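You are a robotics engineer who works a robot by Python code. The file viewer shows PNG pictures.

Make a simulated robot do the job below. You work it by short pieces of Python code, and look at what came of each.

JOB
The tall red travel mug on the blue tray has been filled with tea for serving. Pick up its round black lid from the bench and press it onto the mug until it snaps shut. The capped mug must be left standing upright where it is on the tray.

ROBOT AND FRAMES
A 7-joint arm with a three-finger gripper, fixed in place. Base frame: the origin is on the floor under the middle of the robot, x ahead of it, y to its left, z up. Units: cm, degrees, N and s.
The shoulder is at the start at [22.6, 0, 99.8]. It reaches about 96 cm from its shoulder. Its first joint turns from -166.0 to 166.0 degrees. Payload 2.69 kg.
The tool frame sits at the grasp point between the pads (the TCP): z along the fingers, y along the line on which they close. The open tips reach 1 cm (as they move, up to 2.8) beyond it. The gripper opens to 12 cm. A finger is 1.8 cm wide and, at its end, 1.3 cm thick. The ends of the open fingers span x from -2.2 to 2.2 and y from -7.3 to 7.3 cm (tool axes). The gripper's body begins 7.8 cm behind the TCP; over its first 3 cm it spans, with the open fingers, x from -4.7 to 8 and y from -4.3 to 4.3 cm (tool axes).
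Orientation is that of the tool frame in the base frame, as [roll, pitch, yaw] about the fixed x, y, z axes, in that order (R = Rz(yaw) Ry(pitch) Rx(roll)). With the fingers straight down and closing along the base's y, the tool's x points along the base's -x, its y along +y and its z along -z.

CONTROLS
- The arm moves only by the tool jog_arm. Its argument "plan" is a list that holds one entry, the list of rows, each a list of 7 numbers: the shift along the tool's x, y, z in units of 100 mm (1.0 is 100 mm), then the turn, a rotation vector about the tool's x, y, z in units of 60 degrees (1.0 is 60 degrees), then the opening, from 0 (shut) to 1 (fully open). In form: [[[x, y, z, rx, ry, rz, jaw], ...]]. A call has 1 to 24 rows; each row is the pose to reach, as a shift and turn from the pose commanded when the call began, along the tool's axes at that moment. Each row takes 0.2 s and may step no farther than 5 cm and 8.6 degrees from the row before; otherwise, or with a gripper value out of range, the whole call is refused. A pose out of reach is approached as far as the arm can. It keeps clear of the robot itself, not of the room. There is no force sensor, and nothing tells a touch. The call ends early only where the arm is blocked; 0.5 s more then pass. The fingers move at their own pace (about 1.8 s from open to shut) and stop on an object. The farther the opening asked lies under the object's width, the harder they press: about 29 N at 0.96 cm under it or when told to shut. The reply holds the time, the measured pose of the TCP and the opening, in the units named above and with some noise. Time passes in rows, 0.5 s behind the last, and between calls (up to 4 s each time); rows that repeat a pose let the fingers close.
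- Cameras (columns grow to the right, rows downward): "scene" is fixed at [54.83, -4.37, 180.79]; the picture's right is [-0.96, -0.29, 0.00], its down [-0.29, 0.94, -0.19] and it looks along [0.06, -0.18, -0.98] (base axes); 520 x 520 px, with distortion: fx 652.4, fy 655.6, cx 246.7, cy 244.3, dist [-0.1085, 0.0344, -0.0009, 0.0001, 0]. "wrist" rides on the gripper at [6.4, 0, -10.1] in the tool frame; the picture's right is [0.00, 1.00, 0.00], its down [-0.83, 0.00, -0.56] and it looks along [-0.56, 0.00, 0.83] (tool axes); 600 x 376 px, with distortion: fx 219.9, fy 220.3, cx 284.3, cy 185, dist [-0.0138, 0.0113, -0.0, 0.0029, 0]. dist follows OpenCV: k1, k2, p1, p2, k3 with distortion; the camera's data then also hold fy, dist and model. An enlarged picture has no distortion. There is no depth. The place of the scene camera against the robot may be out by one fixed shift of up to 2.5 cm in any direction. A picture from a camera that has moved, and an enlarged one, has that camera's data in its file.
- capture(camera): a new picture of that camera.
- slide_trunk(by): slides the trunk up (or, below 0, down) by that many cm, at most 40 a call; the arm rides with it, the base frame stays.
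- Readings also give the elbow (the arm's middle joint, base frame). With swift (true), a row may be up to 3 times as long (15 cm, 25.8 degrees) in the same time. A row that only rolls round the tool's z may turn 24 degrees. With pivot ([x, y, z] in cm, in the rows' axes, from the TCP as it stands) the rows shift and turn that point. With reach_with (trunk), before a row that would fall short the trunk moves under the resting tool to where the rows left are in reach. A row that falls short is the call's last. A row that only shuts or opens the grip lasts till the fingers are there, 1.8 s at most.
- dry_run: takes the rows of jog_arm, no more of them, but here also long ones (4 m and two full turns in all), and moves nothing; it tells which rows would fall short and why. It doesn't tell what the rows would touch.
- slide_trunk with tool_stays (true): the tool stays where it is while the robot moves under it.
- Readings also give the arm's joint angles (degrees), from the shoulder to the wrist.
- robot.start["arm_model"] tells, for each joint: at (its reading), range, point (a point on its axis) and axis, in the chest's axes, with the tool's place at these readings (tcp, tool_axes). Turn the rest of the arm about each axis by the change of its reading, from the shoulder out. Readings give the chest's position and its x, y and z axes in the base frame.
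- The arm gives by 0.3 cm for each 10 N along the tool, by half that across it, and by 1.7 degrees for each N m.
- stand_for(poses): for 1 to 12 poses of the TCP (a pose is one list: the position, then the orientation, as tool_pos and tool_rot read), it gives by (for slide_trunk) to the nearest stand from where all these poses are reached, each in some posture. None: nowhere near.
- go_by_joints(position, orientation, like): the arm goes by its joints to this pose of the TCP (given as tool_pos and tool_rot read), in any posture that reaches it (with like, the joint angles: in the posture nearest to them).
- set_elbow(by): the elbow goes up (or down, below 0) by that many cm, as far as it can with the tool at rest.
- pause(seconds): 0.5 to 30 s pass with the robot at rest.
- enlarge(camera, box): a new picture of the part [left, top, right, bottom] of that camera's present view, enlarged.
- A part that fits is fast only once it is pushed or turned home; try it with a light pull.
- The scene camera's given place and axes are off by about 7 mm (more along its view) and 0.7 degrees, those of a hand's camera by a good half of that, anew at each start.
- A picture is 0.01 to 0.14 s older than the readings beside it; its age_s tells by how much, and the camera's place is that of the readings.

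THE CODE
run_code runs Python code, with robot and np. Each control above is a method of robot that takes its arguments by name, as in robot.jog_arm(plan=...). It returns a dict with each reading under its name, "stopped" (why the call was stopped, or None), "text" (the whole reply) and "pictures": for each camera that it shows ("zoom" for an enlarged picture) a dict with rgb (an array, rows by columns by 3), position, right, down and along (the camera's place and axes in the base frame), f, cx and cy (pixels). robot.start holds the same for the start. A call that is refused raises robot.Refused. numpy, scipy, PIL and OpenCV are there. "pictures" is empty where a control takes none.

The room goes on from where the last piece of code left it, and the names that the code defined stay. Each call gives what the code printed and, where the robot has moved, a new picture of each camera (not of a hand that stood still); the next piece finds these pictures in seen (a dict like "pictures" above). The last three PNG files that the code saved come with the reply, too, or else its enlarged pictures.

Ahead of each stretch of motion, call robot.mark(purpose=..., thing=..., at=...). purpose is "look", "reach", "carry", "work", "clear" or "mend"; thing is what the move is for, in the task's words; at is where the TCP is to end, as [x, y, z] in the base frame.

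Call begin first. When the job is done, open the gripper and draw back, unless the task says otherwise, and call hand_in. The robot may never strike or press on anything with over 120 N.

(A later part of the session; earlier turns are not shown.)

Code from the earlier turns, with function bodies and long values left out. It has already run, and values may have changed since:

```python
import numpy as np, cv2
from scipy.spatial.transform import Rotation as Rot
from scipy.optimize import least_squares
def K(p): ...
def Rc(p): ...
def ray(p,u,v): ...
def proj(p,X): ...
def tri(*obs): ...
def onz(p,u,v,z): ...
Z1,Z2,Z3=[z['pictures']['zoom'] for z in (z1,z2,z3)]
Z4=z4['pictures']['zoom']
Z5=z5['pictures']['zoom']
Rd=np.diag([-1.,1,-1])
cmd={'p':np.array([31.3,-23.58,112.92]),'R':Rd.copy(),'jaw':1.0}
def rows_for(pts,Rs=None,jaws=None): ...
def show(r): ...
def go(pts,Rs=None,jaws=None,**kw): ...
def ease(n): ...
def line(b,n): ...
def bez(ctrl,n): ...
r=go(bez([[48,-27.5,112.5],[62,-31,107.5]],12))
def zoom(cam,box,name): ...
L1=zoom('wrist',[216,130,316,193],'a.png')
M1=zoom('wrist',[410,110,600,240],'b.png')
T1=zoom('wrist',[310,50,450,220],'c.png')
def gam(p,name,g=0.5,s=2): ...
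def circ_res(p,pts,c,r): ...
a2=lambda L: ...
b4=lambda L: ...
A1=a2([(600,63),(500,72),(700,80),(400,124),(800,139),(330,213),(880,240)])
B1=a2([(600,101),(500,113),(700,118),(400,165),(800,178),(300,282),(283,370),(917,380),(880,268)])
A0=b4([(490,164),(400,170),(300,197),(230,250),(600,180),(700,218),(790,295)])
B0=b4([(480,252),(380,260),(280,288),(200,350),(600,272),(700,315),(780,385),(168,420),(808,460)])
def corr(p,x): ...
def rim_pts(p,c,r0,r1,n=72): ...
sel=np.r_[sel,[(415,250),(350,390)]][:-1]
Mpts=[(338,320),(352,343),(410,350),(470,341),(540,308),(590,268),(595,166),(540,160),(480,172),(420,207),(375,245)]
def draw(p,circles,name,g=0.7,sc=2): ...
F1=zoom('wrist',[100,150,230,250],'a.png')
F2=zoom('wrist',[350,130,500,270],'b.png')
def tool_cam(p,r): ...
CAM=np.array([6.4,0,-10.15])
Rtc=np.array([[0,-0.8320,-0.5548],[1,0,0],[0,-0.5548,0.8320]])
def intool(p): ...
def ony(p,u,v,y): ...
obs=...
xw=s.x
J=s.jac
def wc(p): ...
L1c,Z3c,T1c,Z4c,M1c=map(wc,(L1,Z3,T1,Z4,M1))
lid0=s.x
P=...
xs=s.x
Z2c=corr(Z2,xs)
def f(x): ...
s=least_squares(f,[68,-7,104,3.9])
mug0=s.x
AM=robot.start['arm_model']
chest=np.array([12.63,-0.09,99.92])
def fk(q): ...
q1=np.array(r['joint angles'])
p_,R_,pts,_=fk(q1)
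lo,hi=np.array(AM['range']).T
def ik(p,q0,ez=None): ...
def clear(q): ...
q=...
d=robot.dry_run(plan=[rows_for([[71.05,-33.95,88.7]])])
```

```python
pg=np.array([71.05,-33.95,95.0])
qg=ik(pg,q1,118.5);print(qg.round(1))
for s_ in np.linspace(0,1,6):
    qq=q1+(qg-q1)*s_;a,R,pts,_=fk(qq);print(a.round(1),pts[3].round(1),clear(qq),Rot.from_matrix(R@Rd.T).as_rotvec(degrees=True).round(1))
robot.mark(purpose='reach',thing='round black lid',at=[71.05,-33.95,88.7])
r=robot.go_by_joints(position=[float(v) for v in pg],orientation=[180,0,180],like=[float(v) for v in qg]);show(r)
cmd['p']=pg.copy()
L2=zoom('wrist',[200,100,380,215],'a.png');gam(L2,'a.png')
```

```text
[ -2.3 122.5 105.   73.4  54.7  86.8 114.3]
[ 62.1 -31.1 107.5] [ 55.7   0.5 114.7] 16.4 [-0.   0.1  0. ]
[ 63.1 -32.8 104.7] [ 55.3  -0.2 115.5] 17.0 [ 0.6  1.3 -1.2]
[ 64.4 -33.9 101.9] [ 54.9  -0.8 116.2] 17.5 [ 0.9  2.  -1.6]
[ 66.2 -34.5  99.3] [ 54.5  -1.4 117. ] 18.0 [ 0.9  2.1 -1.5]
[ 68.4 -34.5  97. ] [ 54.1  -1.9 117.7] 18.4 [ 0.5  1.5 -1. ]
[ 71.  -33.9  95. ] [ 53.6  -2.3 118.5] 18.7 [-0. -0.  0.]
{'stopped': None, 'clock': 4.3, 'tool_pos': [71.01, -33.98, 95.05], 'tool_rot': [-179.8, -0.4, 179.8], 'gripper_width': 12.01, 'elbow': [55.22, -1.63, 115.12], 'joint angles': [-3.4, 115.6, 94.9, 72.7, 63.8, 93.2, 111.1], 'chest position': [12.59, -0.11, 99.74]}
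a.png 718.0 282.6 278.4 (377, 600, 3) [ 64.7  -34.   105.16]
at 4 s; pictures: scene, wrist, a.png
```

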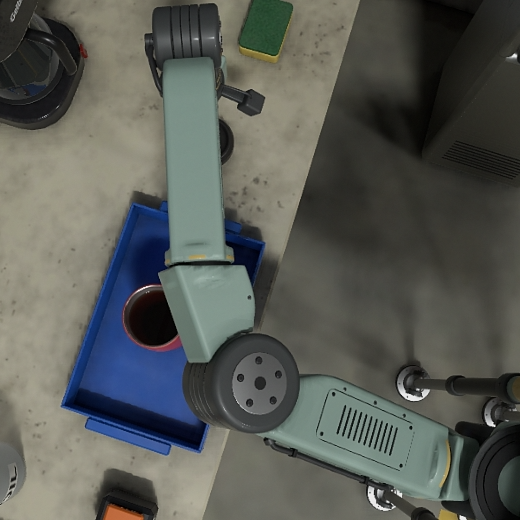

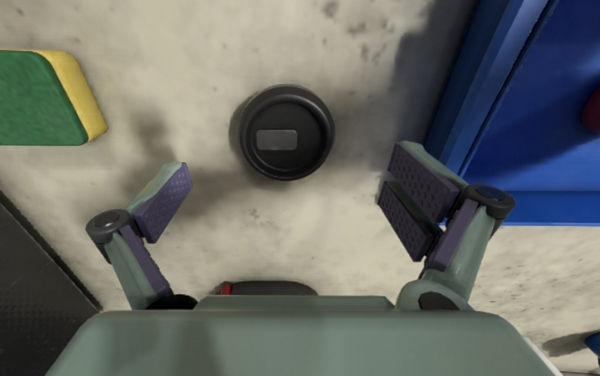

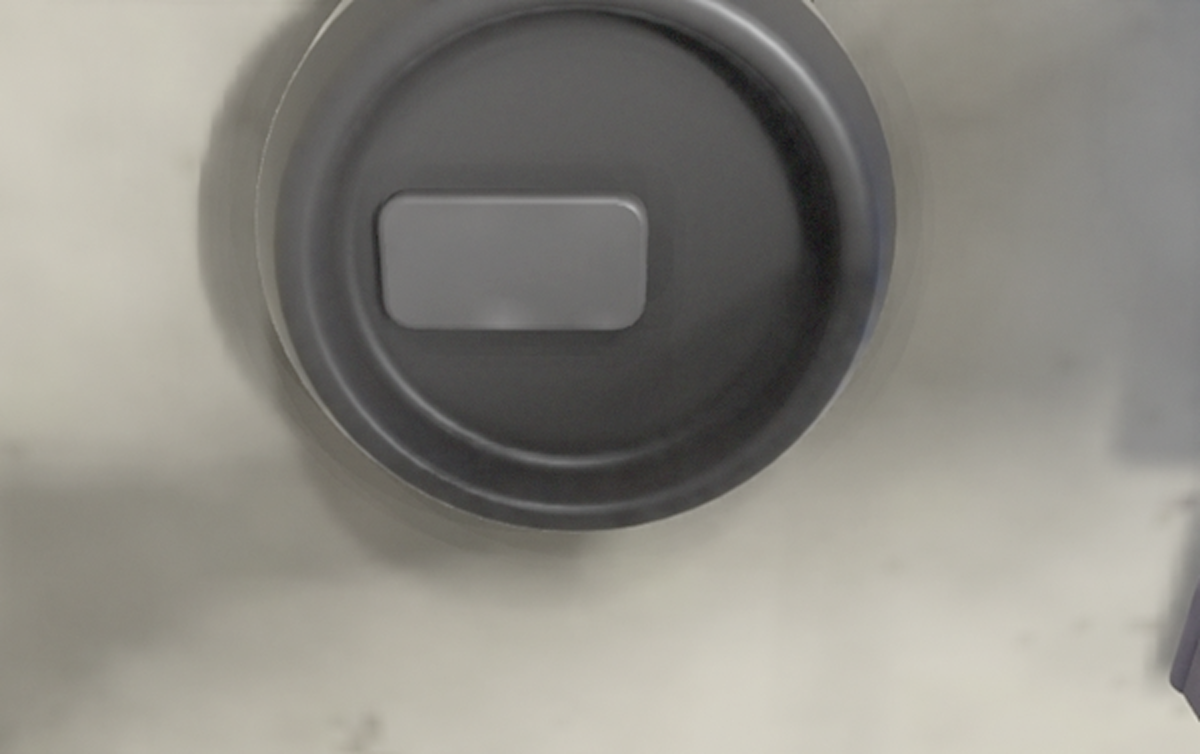

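```python
a,R,pts,_=fk(np.array(r['joint angles']));print(a.round(2),Rot.from_matrix(R).as_euler('xyz',degrees=True).round(2))
L2=zoom('wrist',[195,75,375,188],'a.png');gam(L2,'a.png',0.45)
print(Rot.from_matrix(Rc(L2)@Rtc.T).as_euler('xyz',degrees=True).round(2))
L2c=wc(L2)
draw(L2c,[((lid0[0],lid0[1],lid0[2]),lid0[4],(0,255,0)),((lid0[0],lid0[1],lid0[3]),lid0[5],(255,0,0))],'b.png',0.45)
```

```text
[ 71.11 -34.01  95.17] [-179.92   -0.35  179.98]
a.png 729.4 299.2 366.4 (377, 600, 3) [ 64.7  -34.   105.16]
[-179.93   -0.21 -179.86]
at 4 s; pictures: a.png, b.png
```

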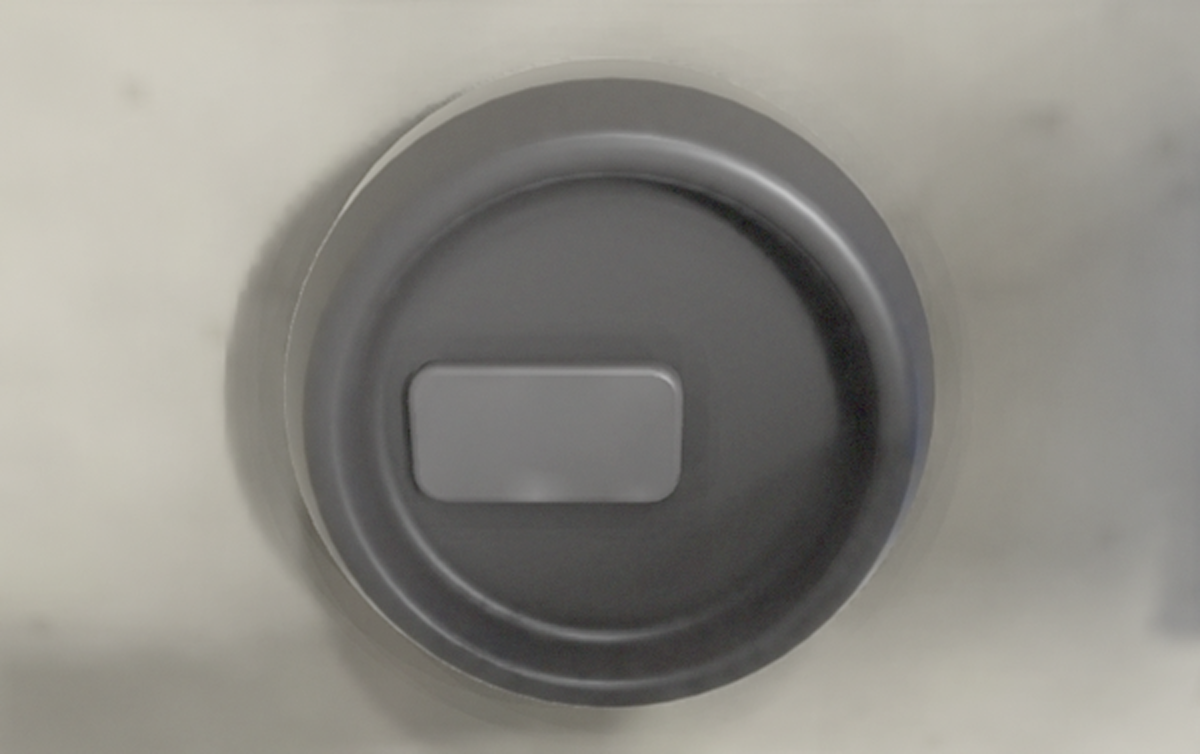

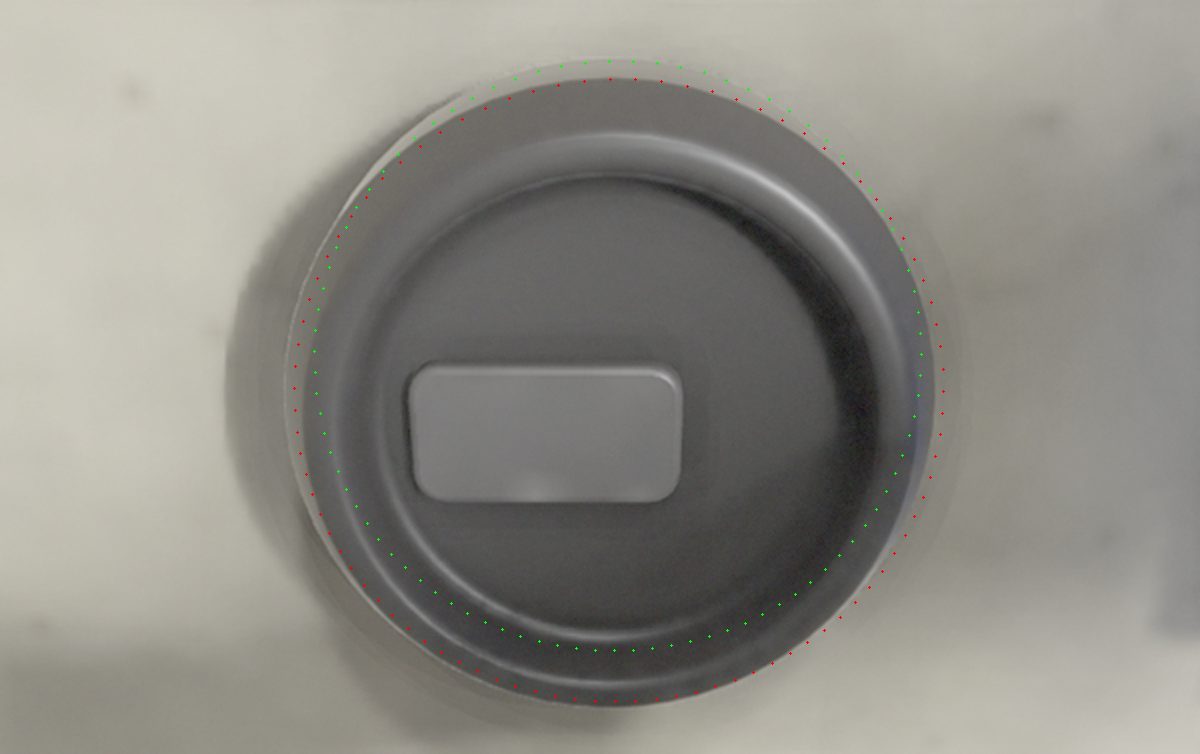

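```python
n=8
r=go(line([71.08,-34.04,88.9],n),jaws=list(np.linspace(0.97,0.79,n)))
G1=zoom('wrist',[140,90,460,290],'a.png');gam(G1,'a.png',0.55)
```

```text
{'stopped': None, 'clock': 6.3, 'tool_pos': [71.18, -34.01, 88.77], 'tool_rot': [179.9, -0.2, 179.9], 'gripper_width': 9.48, 'elbow': [57.16, -0.66, 111.81], 'joint angles': [-4.5, 109.8, 95.7, 77.5, 69.4, 89.1, 108.3], 'chest position': [12.56, -0.05, 99.91]}
a.png 410.9 272.5 178.8 (377, 600, 3) [ 64.56 -34.02  99.14]
at 6 s; pictures: scene, wrist, a.png
```

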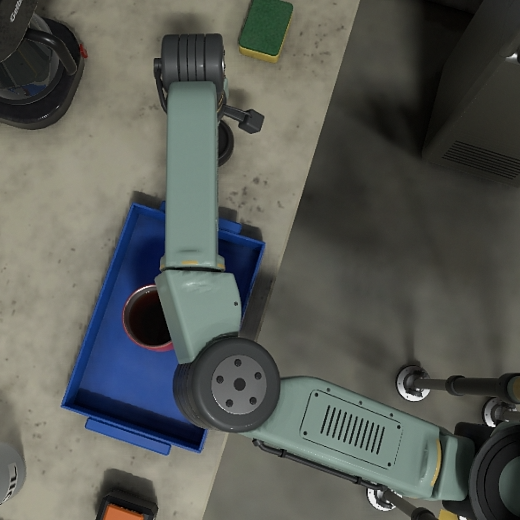

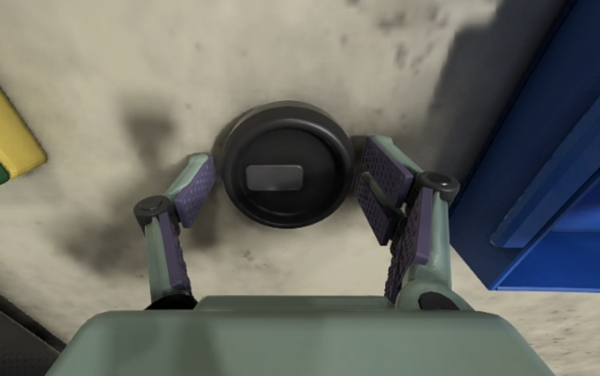

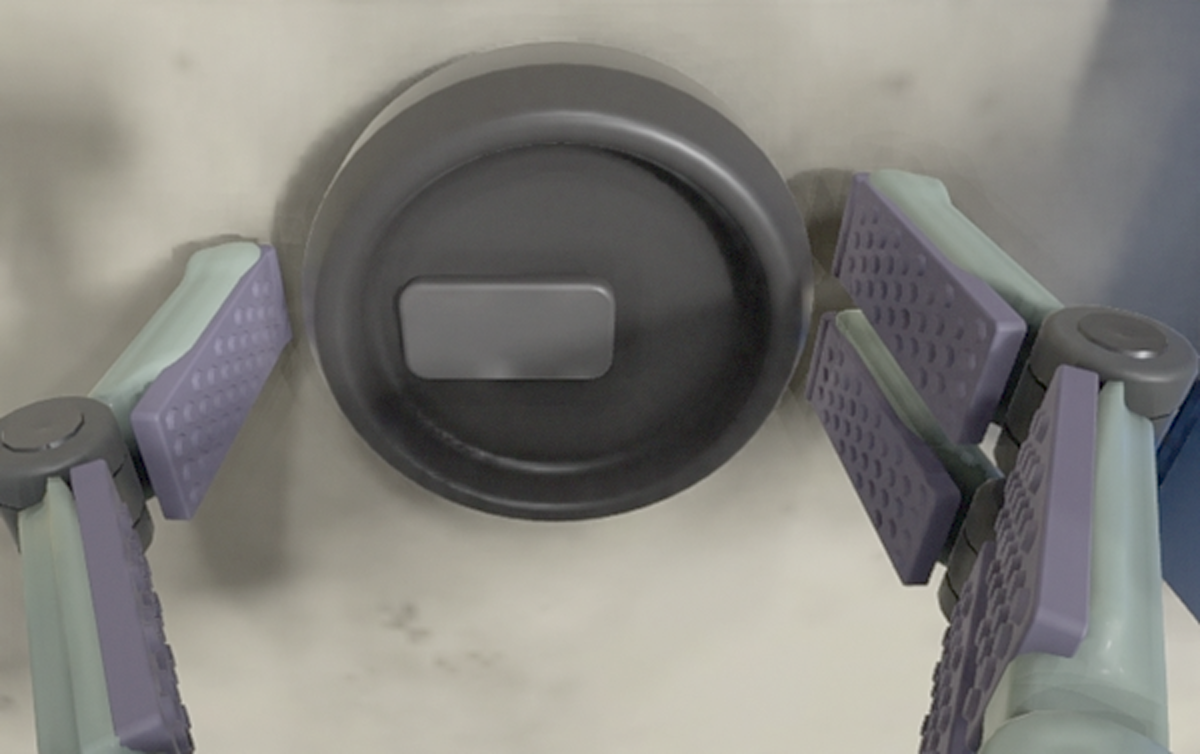

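```python
def tc(p): return corr(intool(p),xw)
Gt=tc(G1)
for nm,pts,y in (('L',[(274,248),(291,335),(158,417),(187,518)],-4.74),('R1',[(855,175),(832,273),(1005,328),(957,443)],4.74),('R2',[(822,315),(805,397),(941,498),(903,583)],4.74)):
    for i,(u,v) in enumerate(a2(pts)): print(nm,ony(Gt,u,v,y+np.sign(y)*(0.13 if i>1 else 0)).round(2))
AG=a2([(560,42),(480,53),(640,53),(400,97),(700,87)])
BG=a2([(560,64),(480,74),(640,75),(400,115),(720,123),(304,285),(812,285),(330,195),(790,205)])
def f(x): return np.r_[circ_res(Gt,AG,np.array([x[0],x[1],x[2]]),4.05),circ_res(Gt,BG,np.array([x[0],x[1],x[3]]),4.05)]
s=least_squares(f,[0,0,2.3,1]);print(s.x.round(2),s.fun.round(2))
print('slider',tri((wc(G1),*a2([(508,331)])[0]),(L2c,*a2([(546,434)])[0]),(L1c,268,206),(Z3c,286,200)))
for nm,ob in {'stainA':[(G1,183,62),(L2,130,91),(L1,131,76)],'stainB':[(G1,900,82),(L2,1048,118),(L1,1027,100)]}.items():
    print(nm,tri(*[(wc(p),*a2([(u,v)])[0]) for p,u,v in ob]))
```

```text
L [ 0.86 -4.74  2.04]
L [-0.85 -4.74  2.03]
L [ 0.85 -4.87 -2.59]
L [-0.75 -4.87 -2.67]
R1 [2.16 4.74 2.04]
R1 [0.37 4.74 2.11]
R1 [ 2.22  4.87 -2.75]
R1 [ 0.49  4.87 -2.63]
R2 [-0.49  4.74  2.15]
R2 [-2.27  4.74  2.11]
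R2 [-0.35  4.87 -2.7 ]
R2 [-2.12  4.87 -2.54]
[ 0.04 -0.    2.46  0.99] [-0.01  0.    0.03 -0.01 -0.02  0.02  0.03  0.03 -0.01 -0.07  0.01  0.04
 -0.03 -0.03]
slider (array([ 71.05, -34.78,  88.15]), array([0.04, 0.07, 0.01, 0.09]))
stainA (array([ 67.42, -40.  ,  85.89]), array([0.06, 0.07, 0.05]))
stainB (array([ 67.67, -28.51,  85.96]), array([0.07, 0.07, 0.01]))
at 6 s; pictures: none, as the robot has not moved
```

```python
p=[71.08,-34.04,89.08]
r=go([p]*5,jaws=[0.72,0.64,0.55,0.55,0.55])
G2=zoom('wrist',[140,90,460,290],'a.png');gam(G2,'a.png',0.55)
q=np.array(r['joint angles'])
path=bez([[71.08,-34.04,104],[70.5,-28,110],[67.76,-6.14,108]],16)
for p in path:
    q=ik(p,q);print(p.round(1),fk(q)[2][3].round(1),clear(q))
```

```text
{'stopped': None, 'clock': 7.6, 'tool_pos': [71.05, -34.04, 89.05], 'tool_rot': [180.0, -0.2, 179.9], 'gripper_width': 8.1, 'elbow': [56.81, -1.04, 111.82], 'joint angles': [-4.5, 110.0, 95.5, 77.4, 69.3, 89.3, 108.3], 'chest position': [12.56, -0.05, 99.91]}
a.png 410.9 272.5 178.8 (377, 600, 3) [ 64.54 -33.86  99.35]
[ 71.1 -34.   89.5] [ 56.7  -0.9 112.1] 11.6
[ 71.1 -34.   90.6] [ 56.5  -1.  112.6] 12.3
[ 71.1 -33.9  92.5] [ 56.2  -1.1 113.4] 13.3
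[ 71.  -33.6  95. ] [ 55.8  -1.1 114.4] 14.7
[ 71. -33.  98.] [ 55.2  -1.  115.7] 16.4
[ 70.8 -31.6 101.2] [ 54.5  -0.3 117.1] 18.2
[ 70.6 -29.2 104.1] [ 53.7   1.4 118.5] 20.2
[ 70.2 -25.9 106.3] [ 52.7   4.  119.5] 22.1
[ 69.7 -22.2 107.5] [ 51.7   7.2 120.2] 23.8
[ 69.3 -18.5 108.1] [ 50.6  10.3 120.4] 25.2
[ 68.9 -15.1 108.4] [ 49.4  13.1 120.4] 26.1
[ 68.5 -12.  108.4] [ 48.2  15.5 120.1] 26.7
[ 68.2  -9.5 108.3] [ 47.2  17.4 119.8] 27.1
[ 68.   -7.7 108.1] [ 46.4  18.8 119.5] 27.3
[ 67.8  -6.5 108. ] [ 46.   19.6 119.4] 27.5
[ 67.8  -6.1 108. ] [ 45.8  19.8 119.3] 27.5
at 8 s; pictures: scene, wrist, a.png
```

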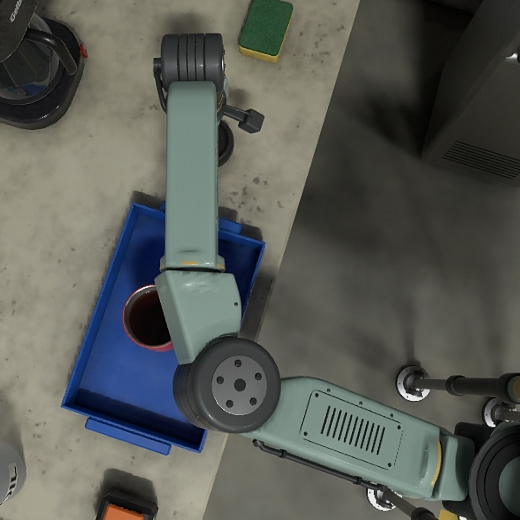

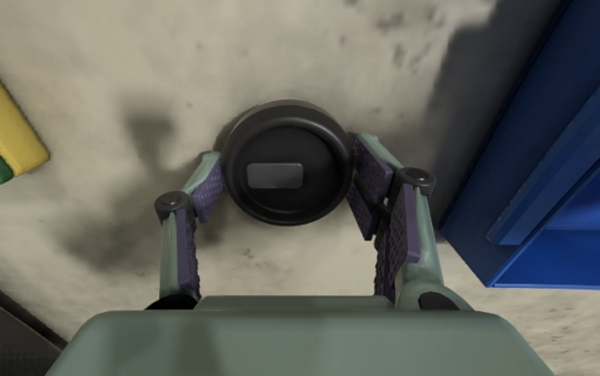

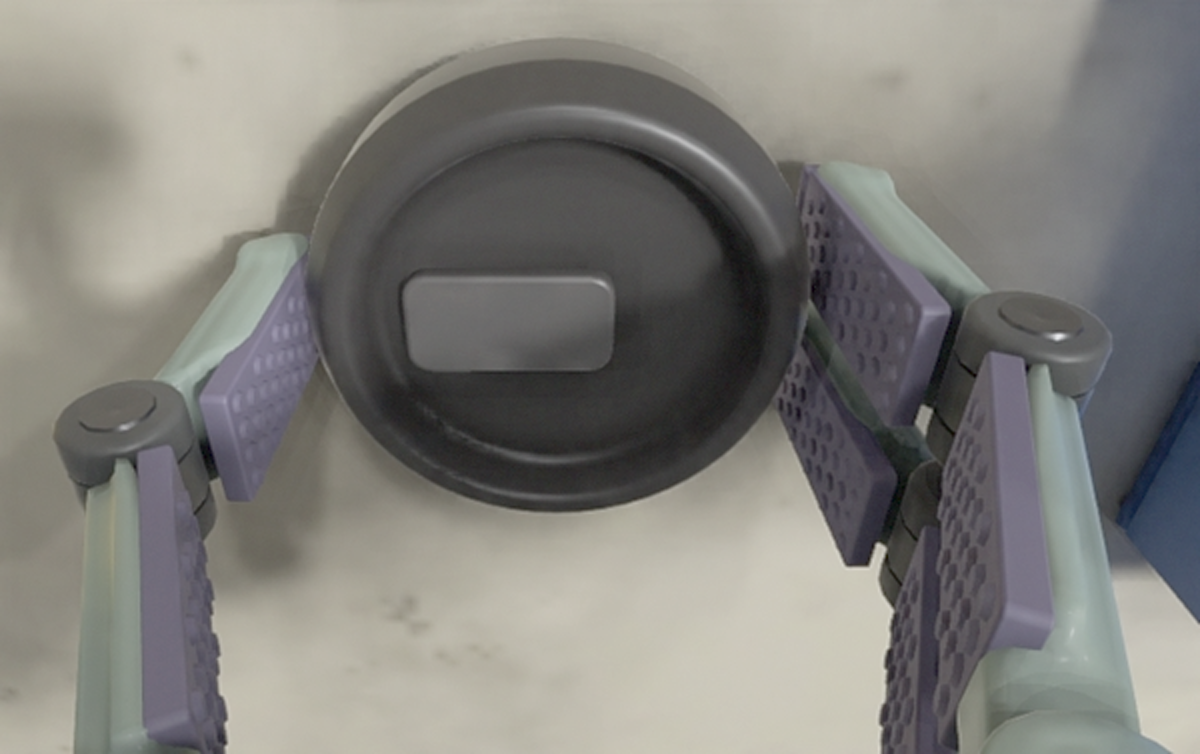

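```python
robot.mark(purpose='carry',thing='round black lid',at=[67.76,-6.14,104.3])
r=go(bez([[71.08,-34.04,103],[70.6,-29,110.5],[68.8,-15,109.5]],14))
M2=zoom('wrist',[290,55,490,181],'a.png');gam(M2,'a.png',0.7)
G3=zoom('wrist',[140,90,460,290],'b.png');gam(G3,'b.png',0.55)
```

```text
{'stopped': None, 'clock': 10.7, 'tool_pos': [68.83, -15.04, 109.43], 'tool_rot': [180.0, -0.2, 179.9], 'gripper_width': 8.1, 'elbow': [50.35, 12.81, 119.43], 'joint angles': [-31.1, 121.0, 71.7, 82.1, 59.8, 109.7, 118.6], 'chest position': [12.74, 0.01, 99.76]}
a.png 656.2 -13.8 388.3 (377, 600, 3) [ 62.45 -15.01 119.7 ]
b.png 410.9 272.5 178.8 (377, 600, 3) [ 62.45 -15.01 119.7 ]
at 11 s; pictures: scene, wrist, a.png, b.png
```

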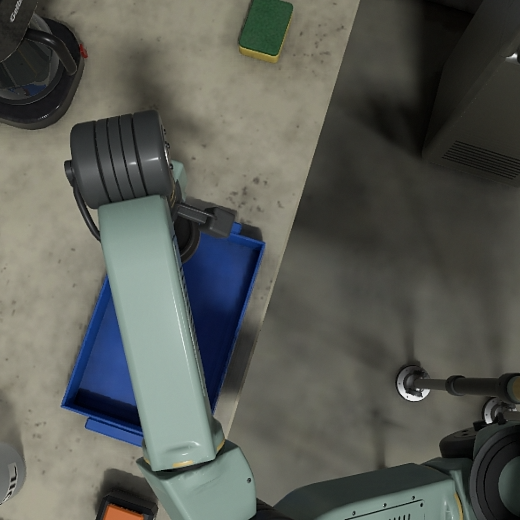

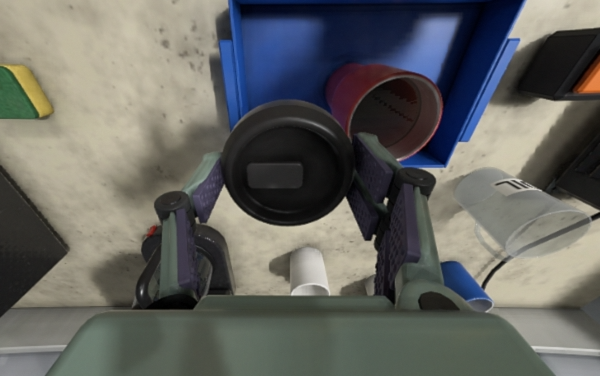

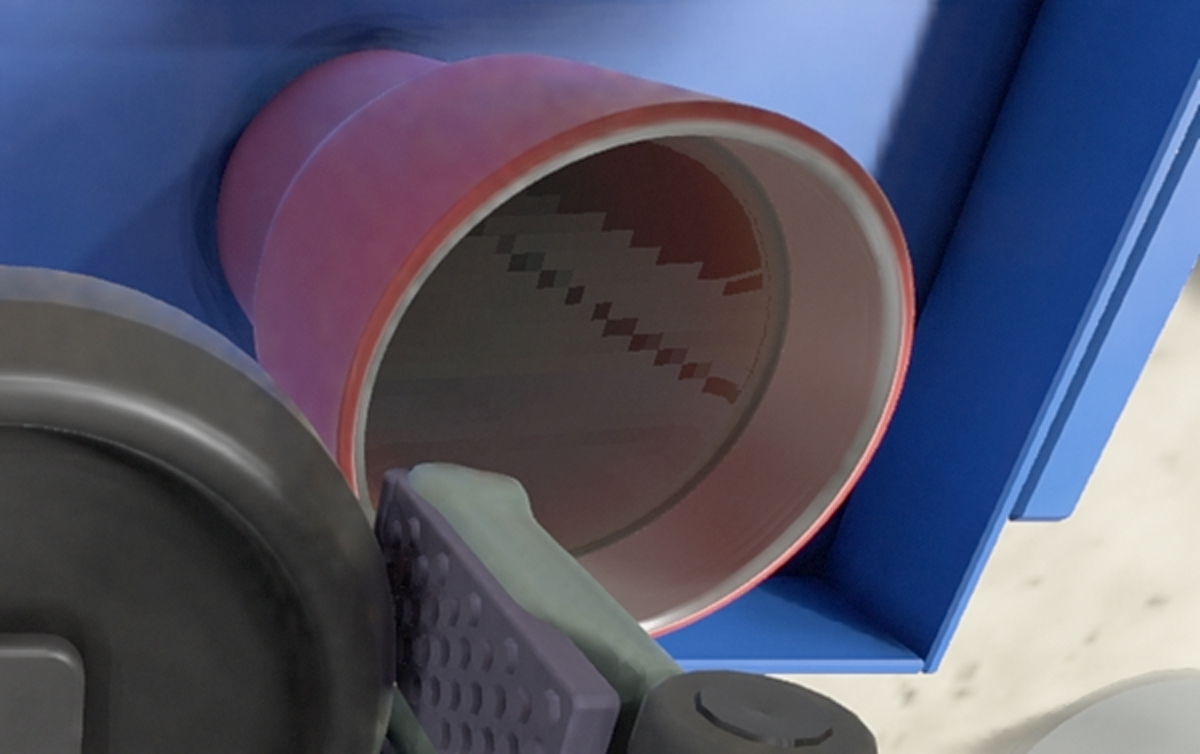

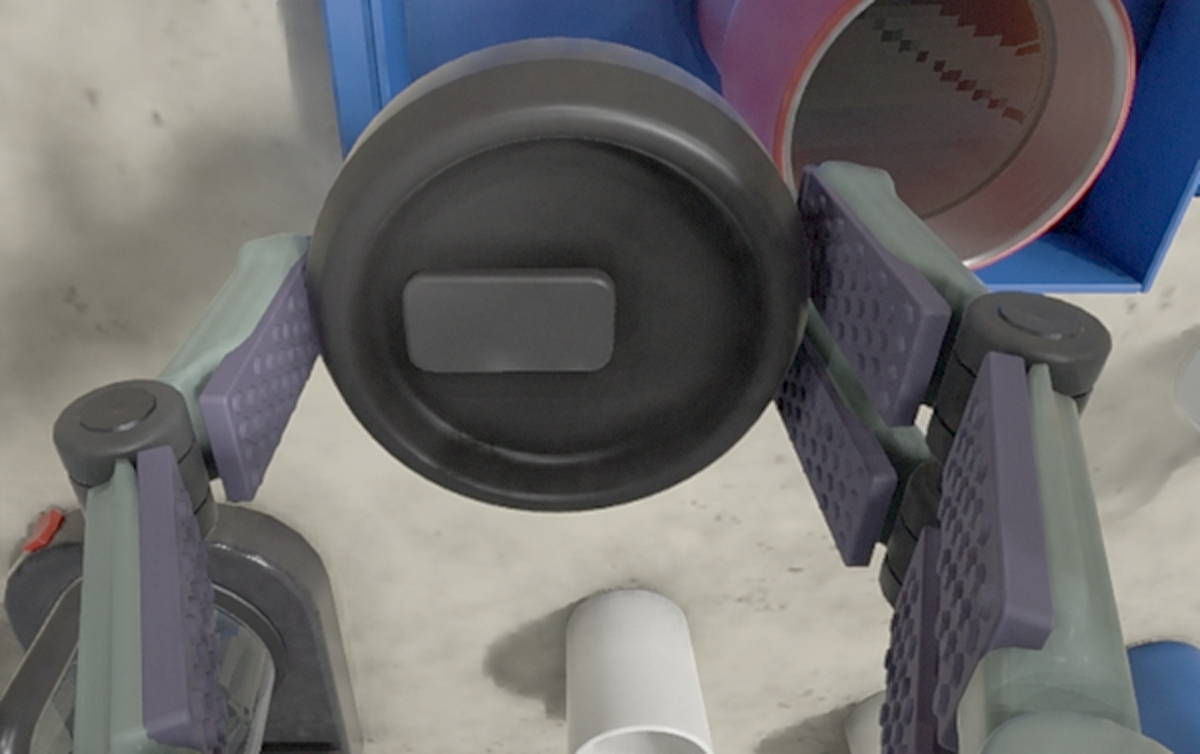

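```python
from scipy.ndimage import map_coordinates,gaussian_filter1d
def red_edge(p,c,r0,r1,angs):
    im=p['rgb'].astype(float); sat=(im[...,0]-im[...,1])/(im[...,0]+im[...,1]+20)
    out=[];rr=np.linspace(r0,r1,120);H,W=sat.shape
    for a in np.radians(angs):
        uv=proj(p,np.array(c)+rr[:,None]*np.array([np.cos(a),np.sin(a),0]))
        if uv.min()<1 or uv[:,0].max()>W-2 or uv[:,1].max()>H-2: continue
        v=map_coordinates(sat,[uv[:,1],uv[:,0]],order=1);g=gaussian_filter1d(v,2,order=1);i=g.argmax()
        if v[min(i+8,119)]>0.2 and v[max(i-8,0)]<0.17: out.append(uv[i])
    return np.array(out)
M2c=wc(M2)
c=mug0[:3]
E2=red_edge(M2c,c,3.35,4.2,np.arange(20,290,4));E1=red_edge(M1c,c,3.3,4.2,np.arange(0,360,4));EZ=red_edge(Z2c,c,3.6,4.0,np.arange(0,360,5))
print(len(E2),len(E1),len(EZ))
def fit(sets,x0):
    def f(x): return np.concatenate([circ_res(p,E,x[:3],x[3]) for p,E in sets])
    s=least_squares(f,x0,loss='soft_l1',f_scale=0.03);print(s.x.round(2),np.median(np.abs(s.fun)).round(3));return s.x
x0=[67.8,-6.1,101.5,3.8]
ma=fit([(M2c,E2),(M1c,E1)],x0);mb=fit([(M2c,E2),(Z2c,EZ)],x0);mc=fit([(M2c,E2),(M1c,E1),(Z2c,EZ)],x0)
draw(M2c,[(mc[:3],mc[3],(0,255,0))],'a.png');draw(M1c,[(mc[:3],mc[3],(0,255,0))],'b.png')
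Gt=tc(G3)
AG=a2([(560,37),(480,49),(640,49),(400,96),(700,83)])
BG=a2([(560,58),(480,69),(640,70),(400,111),(720,119),(307,280),(810,280),(330,195),(790,203)])
def f(x): return np.r_[circ_res(Gt,AG,np.array([x[0],x[1],x[2]]),4.05),circ_res(Gt,BG,np.array([x[0],x[1],x[3]]),4.05)]
s=least_squares(f,[0,0,2.3,1]);print('lid in tool',s.x.round(2),s.fun.round(2));lidT=s.x
a,R,pts,_=fk(np.array(r['joint angles']));print(a.round(2),Rot.from_matrix(R).as_euler('xyz',degrees=True).round(2))
print(Rot.from_matrix(Rc(M2)@Rtc.T).as_euler('xyz',degrees=True).round(2), M2['position']-(Rc(M2)@Rtc.T)@CAM)
```

```text
60 28 63
[ 67.88  -5.85 101.43   3.79] 0.022
[ 67.78  -6.13 101.93   3.75] 0.029
[ 67.77  -6.11 101.74   3.8 ] 0.05
lid in tool [0.07 0.01 2.62 1.18] [-0.    0.    0.02 -0.03 -0.02  0.03  0.04  0.03 -0.   -0.08  0.01  0.04
 -0.03 -0.03]
[ 68.87 -15.11 109.68] [-1.7997e+02 -2.0000e-02  1.7991e+02]
[ 1.7993e+02  2.0000e-02 -1.7989e+02] [ 68.853833   -14.98391628 109.55203272]
at 11 s; pictures: a.png, b.png
```

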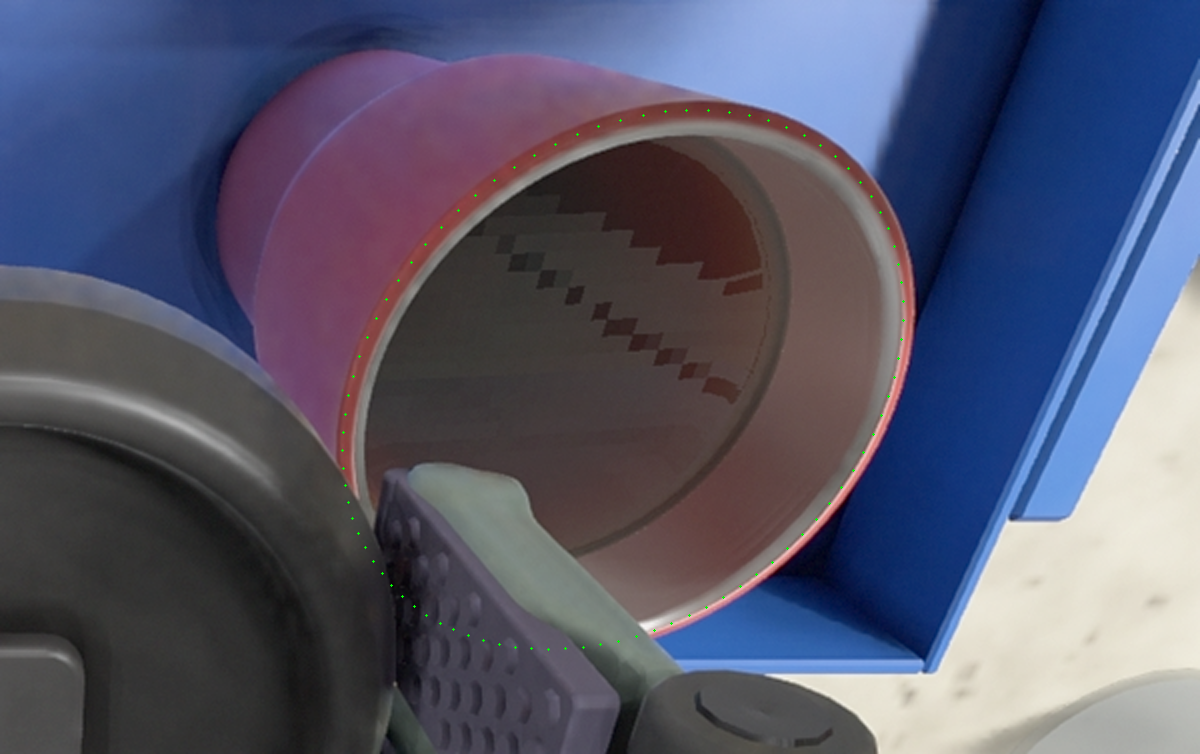

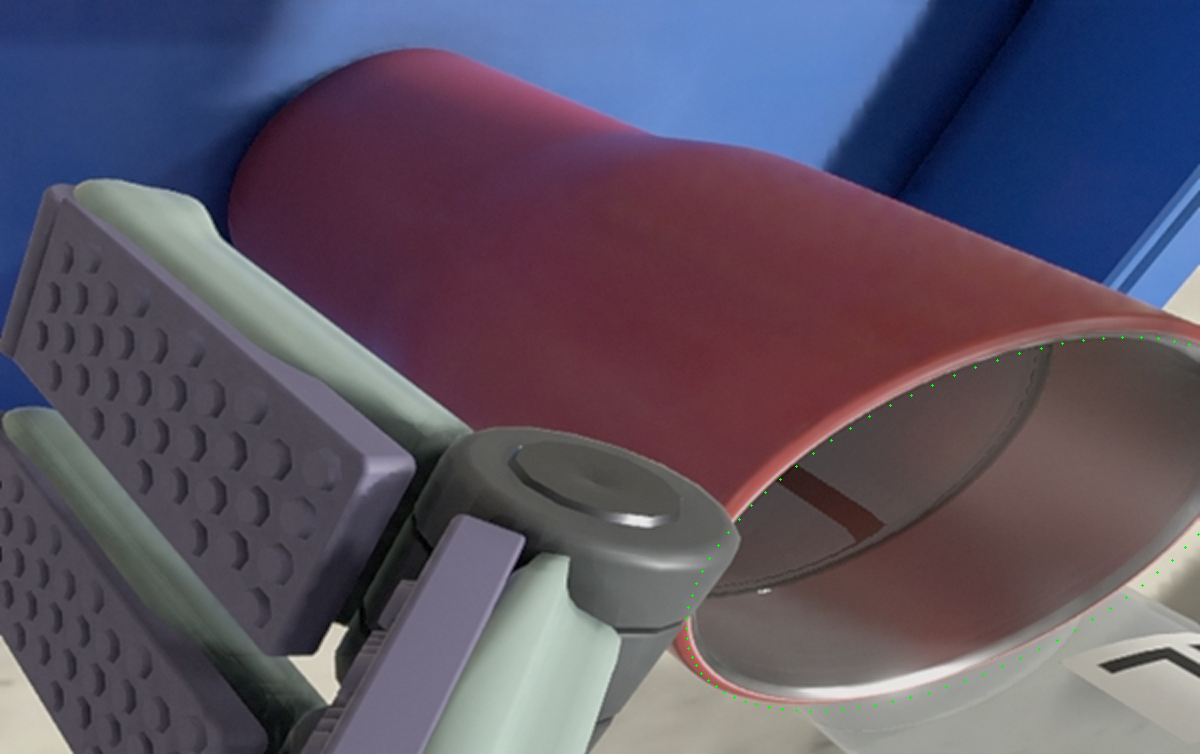

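```python
r=go(bez([[68.0,-6.6,109.2],[67.9,-6.0,106.6]],9))
M3=zoom('wrist',[205,60,375,167],'a.png');gam(M3,'a.png',0.6)
M3c=wc(M3)
draw(M3c,[(ma[:3],ma[3],(0,255,0)),(mb[:3],mb[3],(255,255,0))],'b.png',0.6)
print(Rot.from_matrix(Rc(M3)@Rtc.T).as_euler('xyz',degrees=True).round(2), M3['position']-(Rc(M3)@Rtc.T)@CAM)
```

```text
{'stopped': None, 'clock': 12.9, 'tool_pos': [67.85, -5.93, 106.48], 'tool_rot': [180.0, -0.1, 179.9], 'gripper_width': 8.1, 'elbow': [47.28, 20.4, 116.72], 'joint angles': [-45.6, 115.7, 67.2, 92.6, 61.6, 109.3, 122.9], 'chest position': [12.74, 0.01, 99.76]}
a.png 769.6 281.6 439.3 (377, 600, 3) [ 61.49  -5.88 116.72]
[-1.7999e+02  2.0000e-02 -1.7981e+02] [ 67.893833    -5.86166514 106.57203272]
at 13 s; pictures: scene, wrist, a.png, b.png
```

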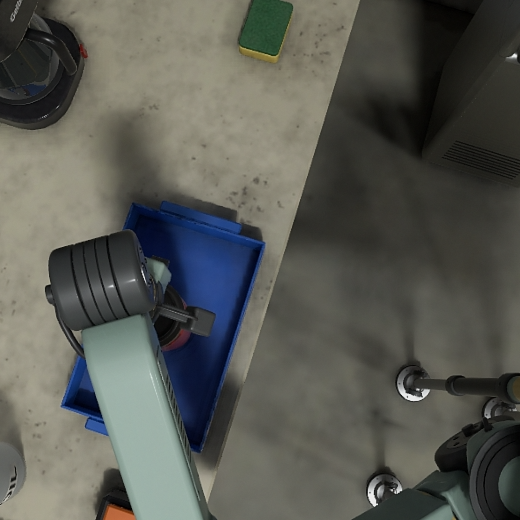

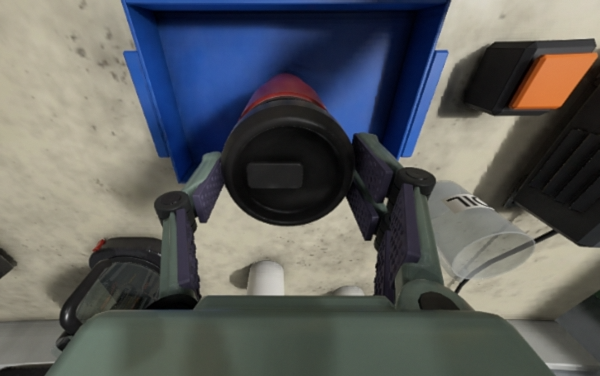

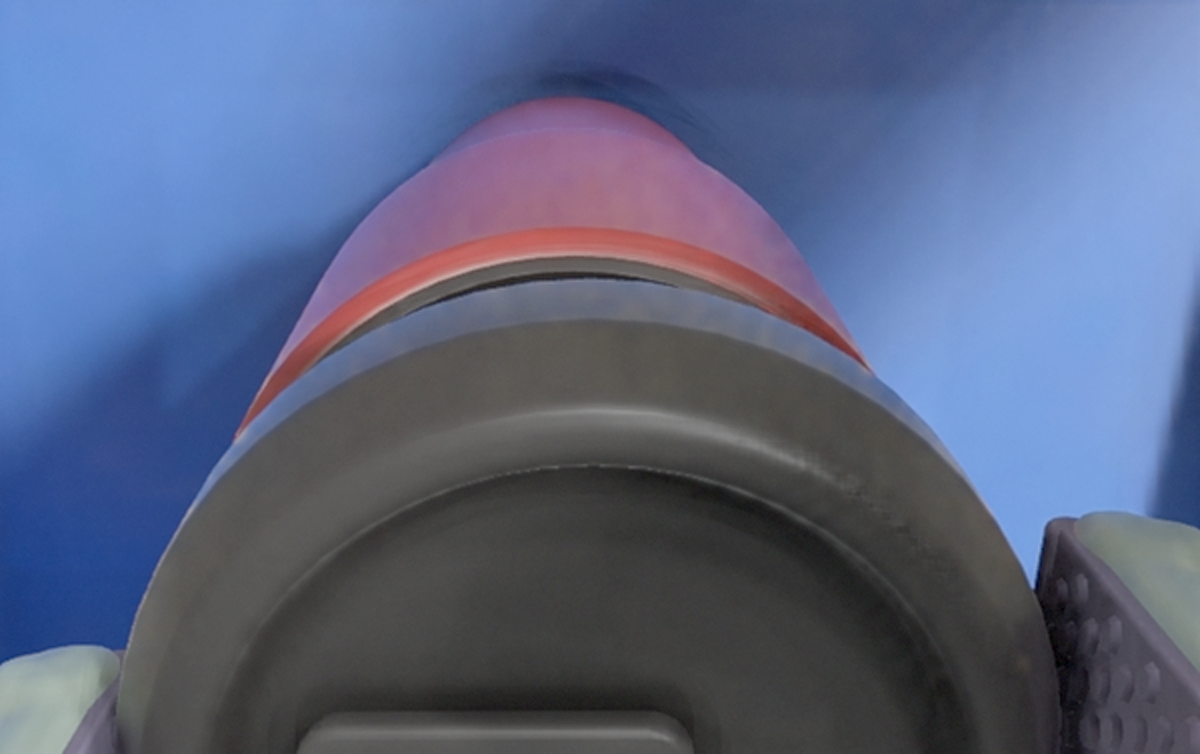

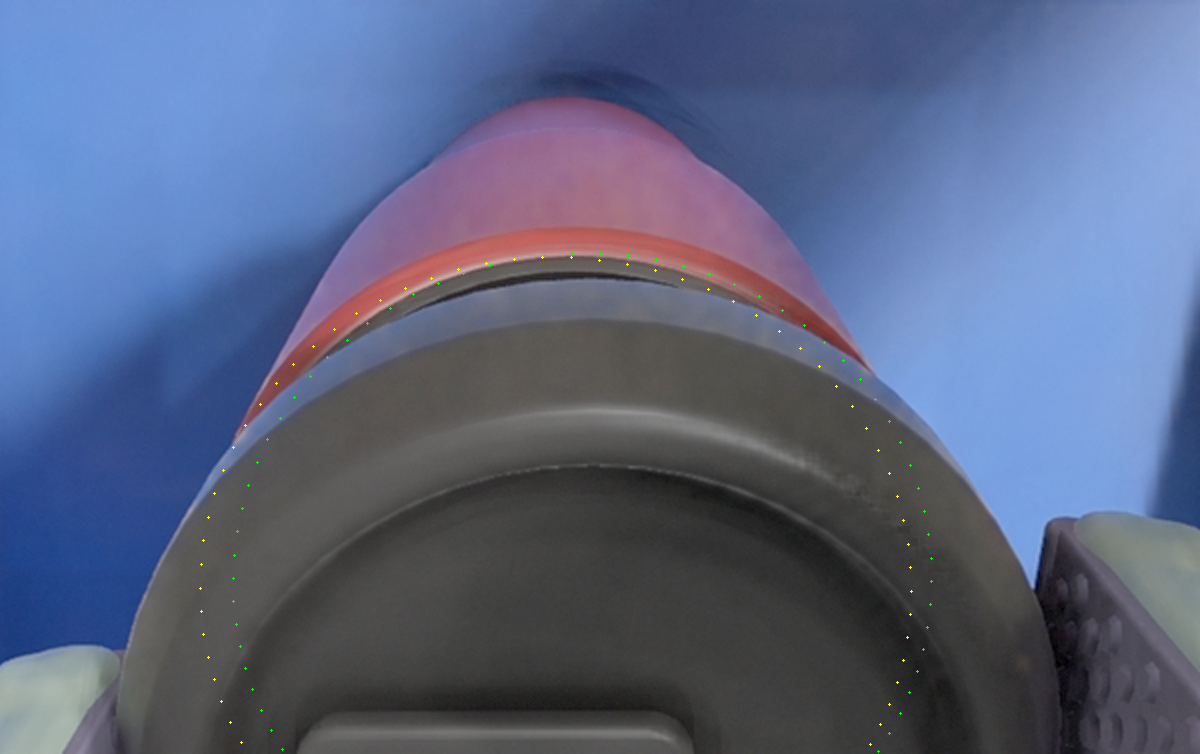

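```python
E3=red_edge(M3c,[67.85,-5.95,101.6],3.5,4.0,np.arange(135,226,2));print(len(E3))
md=fit([(M2c,E2),(M3c,E3)],x0);me=fit([(M2c,E2),(M3c,E3),(M1c,E1)],x0)
M3t=tc(M3)
for R_ in (3.75,3.78,3.81):
  for zt in (4.8,5.0,5.2):
    s=least_squares(lambda x:np.array(circ_res(M3t,E3,np.array([x[0],x[1],zt]),R_)),[0,0],loss='soft_l1',f_scale=.02);print(R_,zt,s.x.round(2),np.abs(s.fun).mean().round(3))
AG=a2([(596,279),(500,288),(700,290),(400,319),(800,328),(300,377),(880,381)])
BG=a2([(596,319),(500,329),(700,332),(400,360),(800,371),(300,415),(900,435),(200,505),(1000,540)])
def f(x): return np.r_[circ_res(M3t,AG,np.array([x[0],x[1],x[2]]),4.05),circ_res(M3t,BG,np.array([x[0],x[1],x[3]]),4.05)]
s=least_squares(f,[0,0,2.3,1]);print('lid in tool',s.x.round(2),s.fun.round(2))
SZ=zoom('scene',[120,260,220,360],'a.png')
```

```text
37
[ 67.85  -5.94 101.6    3.79] 0.02
[ 67.86  -5.87 101.47   3.79] 0.031
3.75 4.8 [ 0.14 -0.07] 0.023
3.75 5.0 [ 0.11 -0.08] 0.025
3.75 5.2 [ 0.07 -0.08] 0.028
3.78 4.8 [ 0.11 -0.07] 0.023
3.78 5.0 [ 0.07 -0.07] 0.024
3.78 5.2 [ 0.04 -0.08] 0.026
3.81 4.8 [ 0.08 -0.06] 0.022
3.81 5.0 [ 0.04 -0.07] 0.023
3.81 5.2 [ 0.01 -0.07] 0.025
lid in tool [0.03 0.01 2.76 1.27] [-0.01 -0.01  0.01 -0.01  0.01  0.01  0.02  0.03  0.01  0.02 -0.01 -0.03
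 -0.02 -0.04  0.01  0.01]
a.png 3361.1 657.5 -79.5 (520, 520, 3) [ 54.83  -4.37 180.79]
at 13 s; pictures: a.png
```

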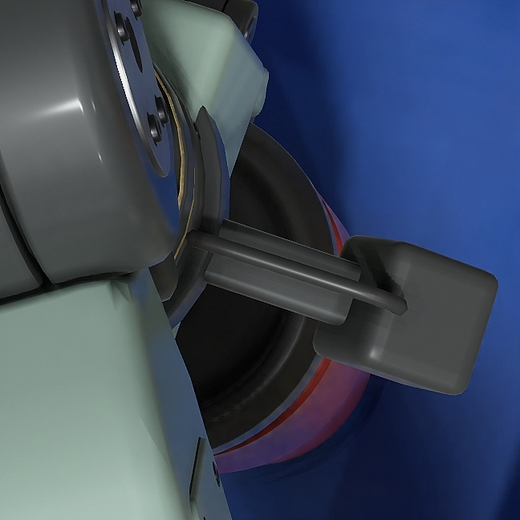

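```python
a=cmd['p'].copy()
zs=[106.3,105.8,105.3,104.9,104.6,104.4,104.25]
r=go([[67.88,-6.08,z] for z in zs])
def state(name='a.png'):
    p=zoom('wrist',[205,60,375,167],name);gam(p,name,0.6)
    print('cam tcp',Rot.from_matrix(Rc(p)@Rtc.T).as_euler('xyz',degrees=True).round(2), (p['position']-(Rc(p)@Rtc.T)@CAM).round(2))
    a,R,pts,_=fk(np.array(r['joint angles']));print('fk',(a+np.array(r['chest position'])-chest).round(2))
    return p
M4=state()
```

```text
{'stopped': None, 'clock': 14.7, 'tool_pos': [67.87, -6.03, 104.22], 'tool_rot': [180.0, -0.2, 179.9], 'gripper_width': 8.1, 'elbow': [47.43, 21.07, 115.32], 'joint angles': [-46.2, 113.9, 68.3, 95.6, 62.8, 107.3, 121.8], 'chest position': [12.74, 0.01, 99.76]}
a.png 769.6 281.6 439.3 (377, 600, 3) [ 61.32  -6.02 114.55]
cam tcp [ 1.7999e+02  3.0000e-02 -1.7979e+02] [ 67.73  -6.   104.4 ]
fk [ 68.02  -6.05 104.22]
at 15 s; pictures: scene, wrist, a.png
```

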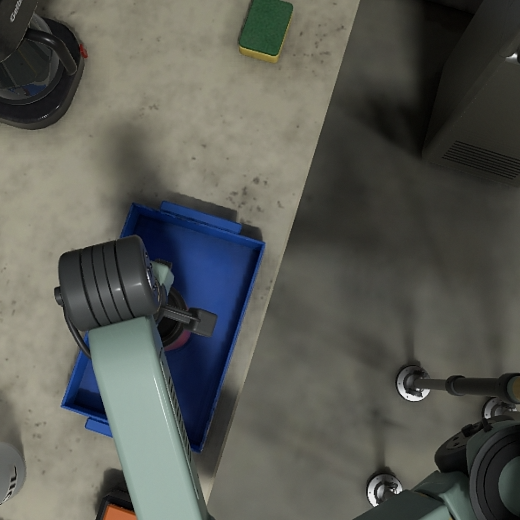

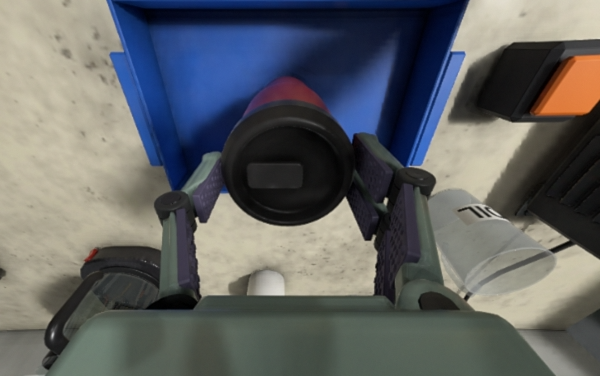

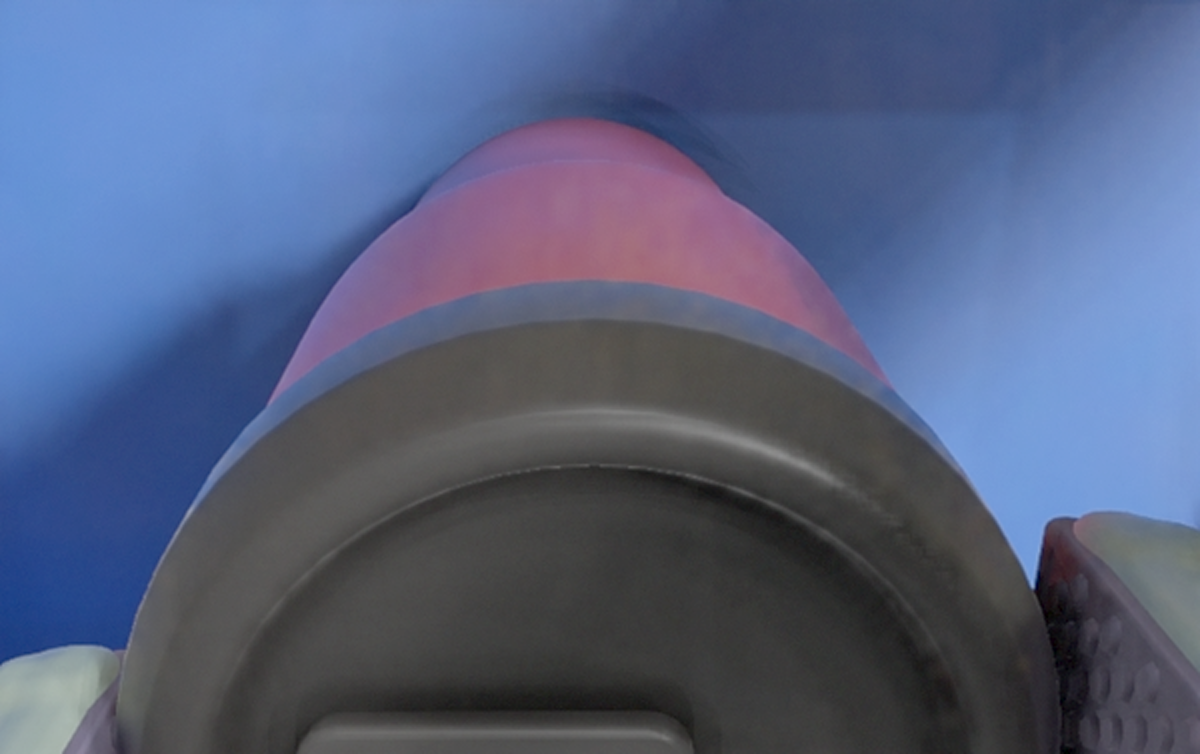

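```python
robot.mark(purpose='work',thing='round black lid onto the red travel mug',at=[67.88,-6.08,103.9])
zs=[104.05,103.8,103.55,103.3,103.1,103.0,103.0]
r=go([[67.88,-6.08,z] for z in zs])
M5=state()
G5=zoom('wrist',[140,90,460,290],'b.png');gam(G5,'b.png',0.55)
```

```text
{'stopped': None, 'clock': 16.2, 'tool_pos': [67.82, -6.21, 103.95], 'tool_rot': [180.0, 0.3, 179.9], 'gripper_width': 8.1, 'elbow': [47.7, 21.02, 115.52], 'joint angles': [-46.4, 113.6, 68.4, 96.2, 63.3, 106.9, 121.6], 'chest position': [12.52, -0.01, 99.89]}
a.png 769.6 281.6 439.3 (377, 600, 3) [ 61.33  -5.97 114.14]
cam tcp [ 179.92    0.47 -179.85] [ 67.81  -5.94 104.04]
fk [ 67.85  -6.02 104.  ]
b.png 410.9 272.5 178.8 (377, 600, 3) [ 61.33  -5.97 114.14]
at 16 s; pictures: scene, wrist, a.png, b.png
```

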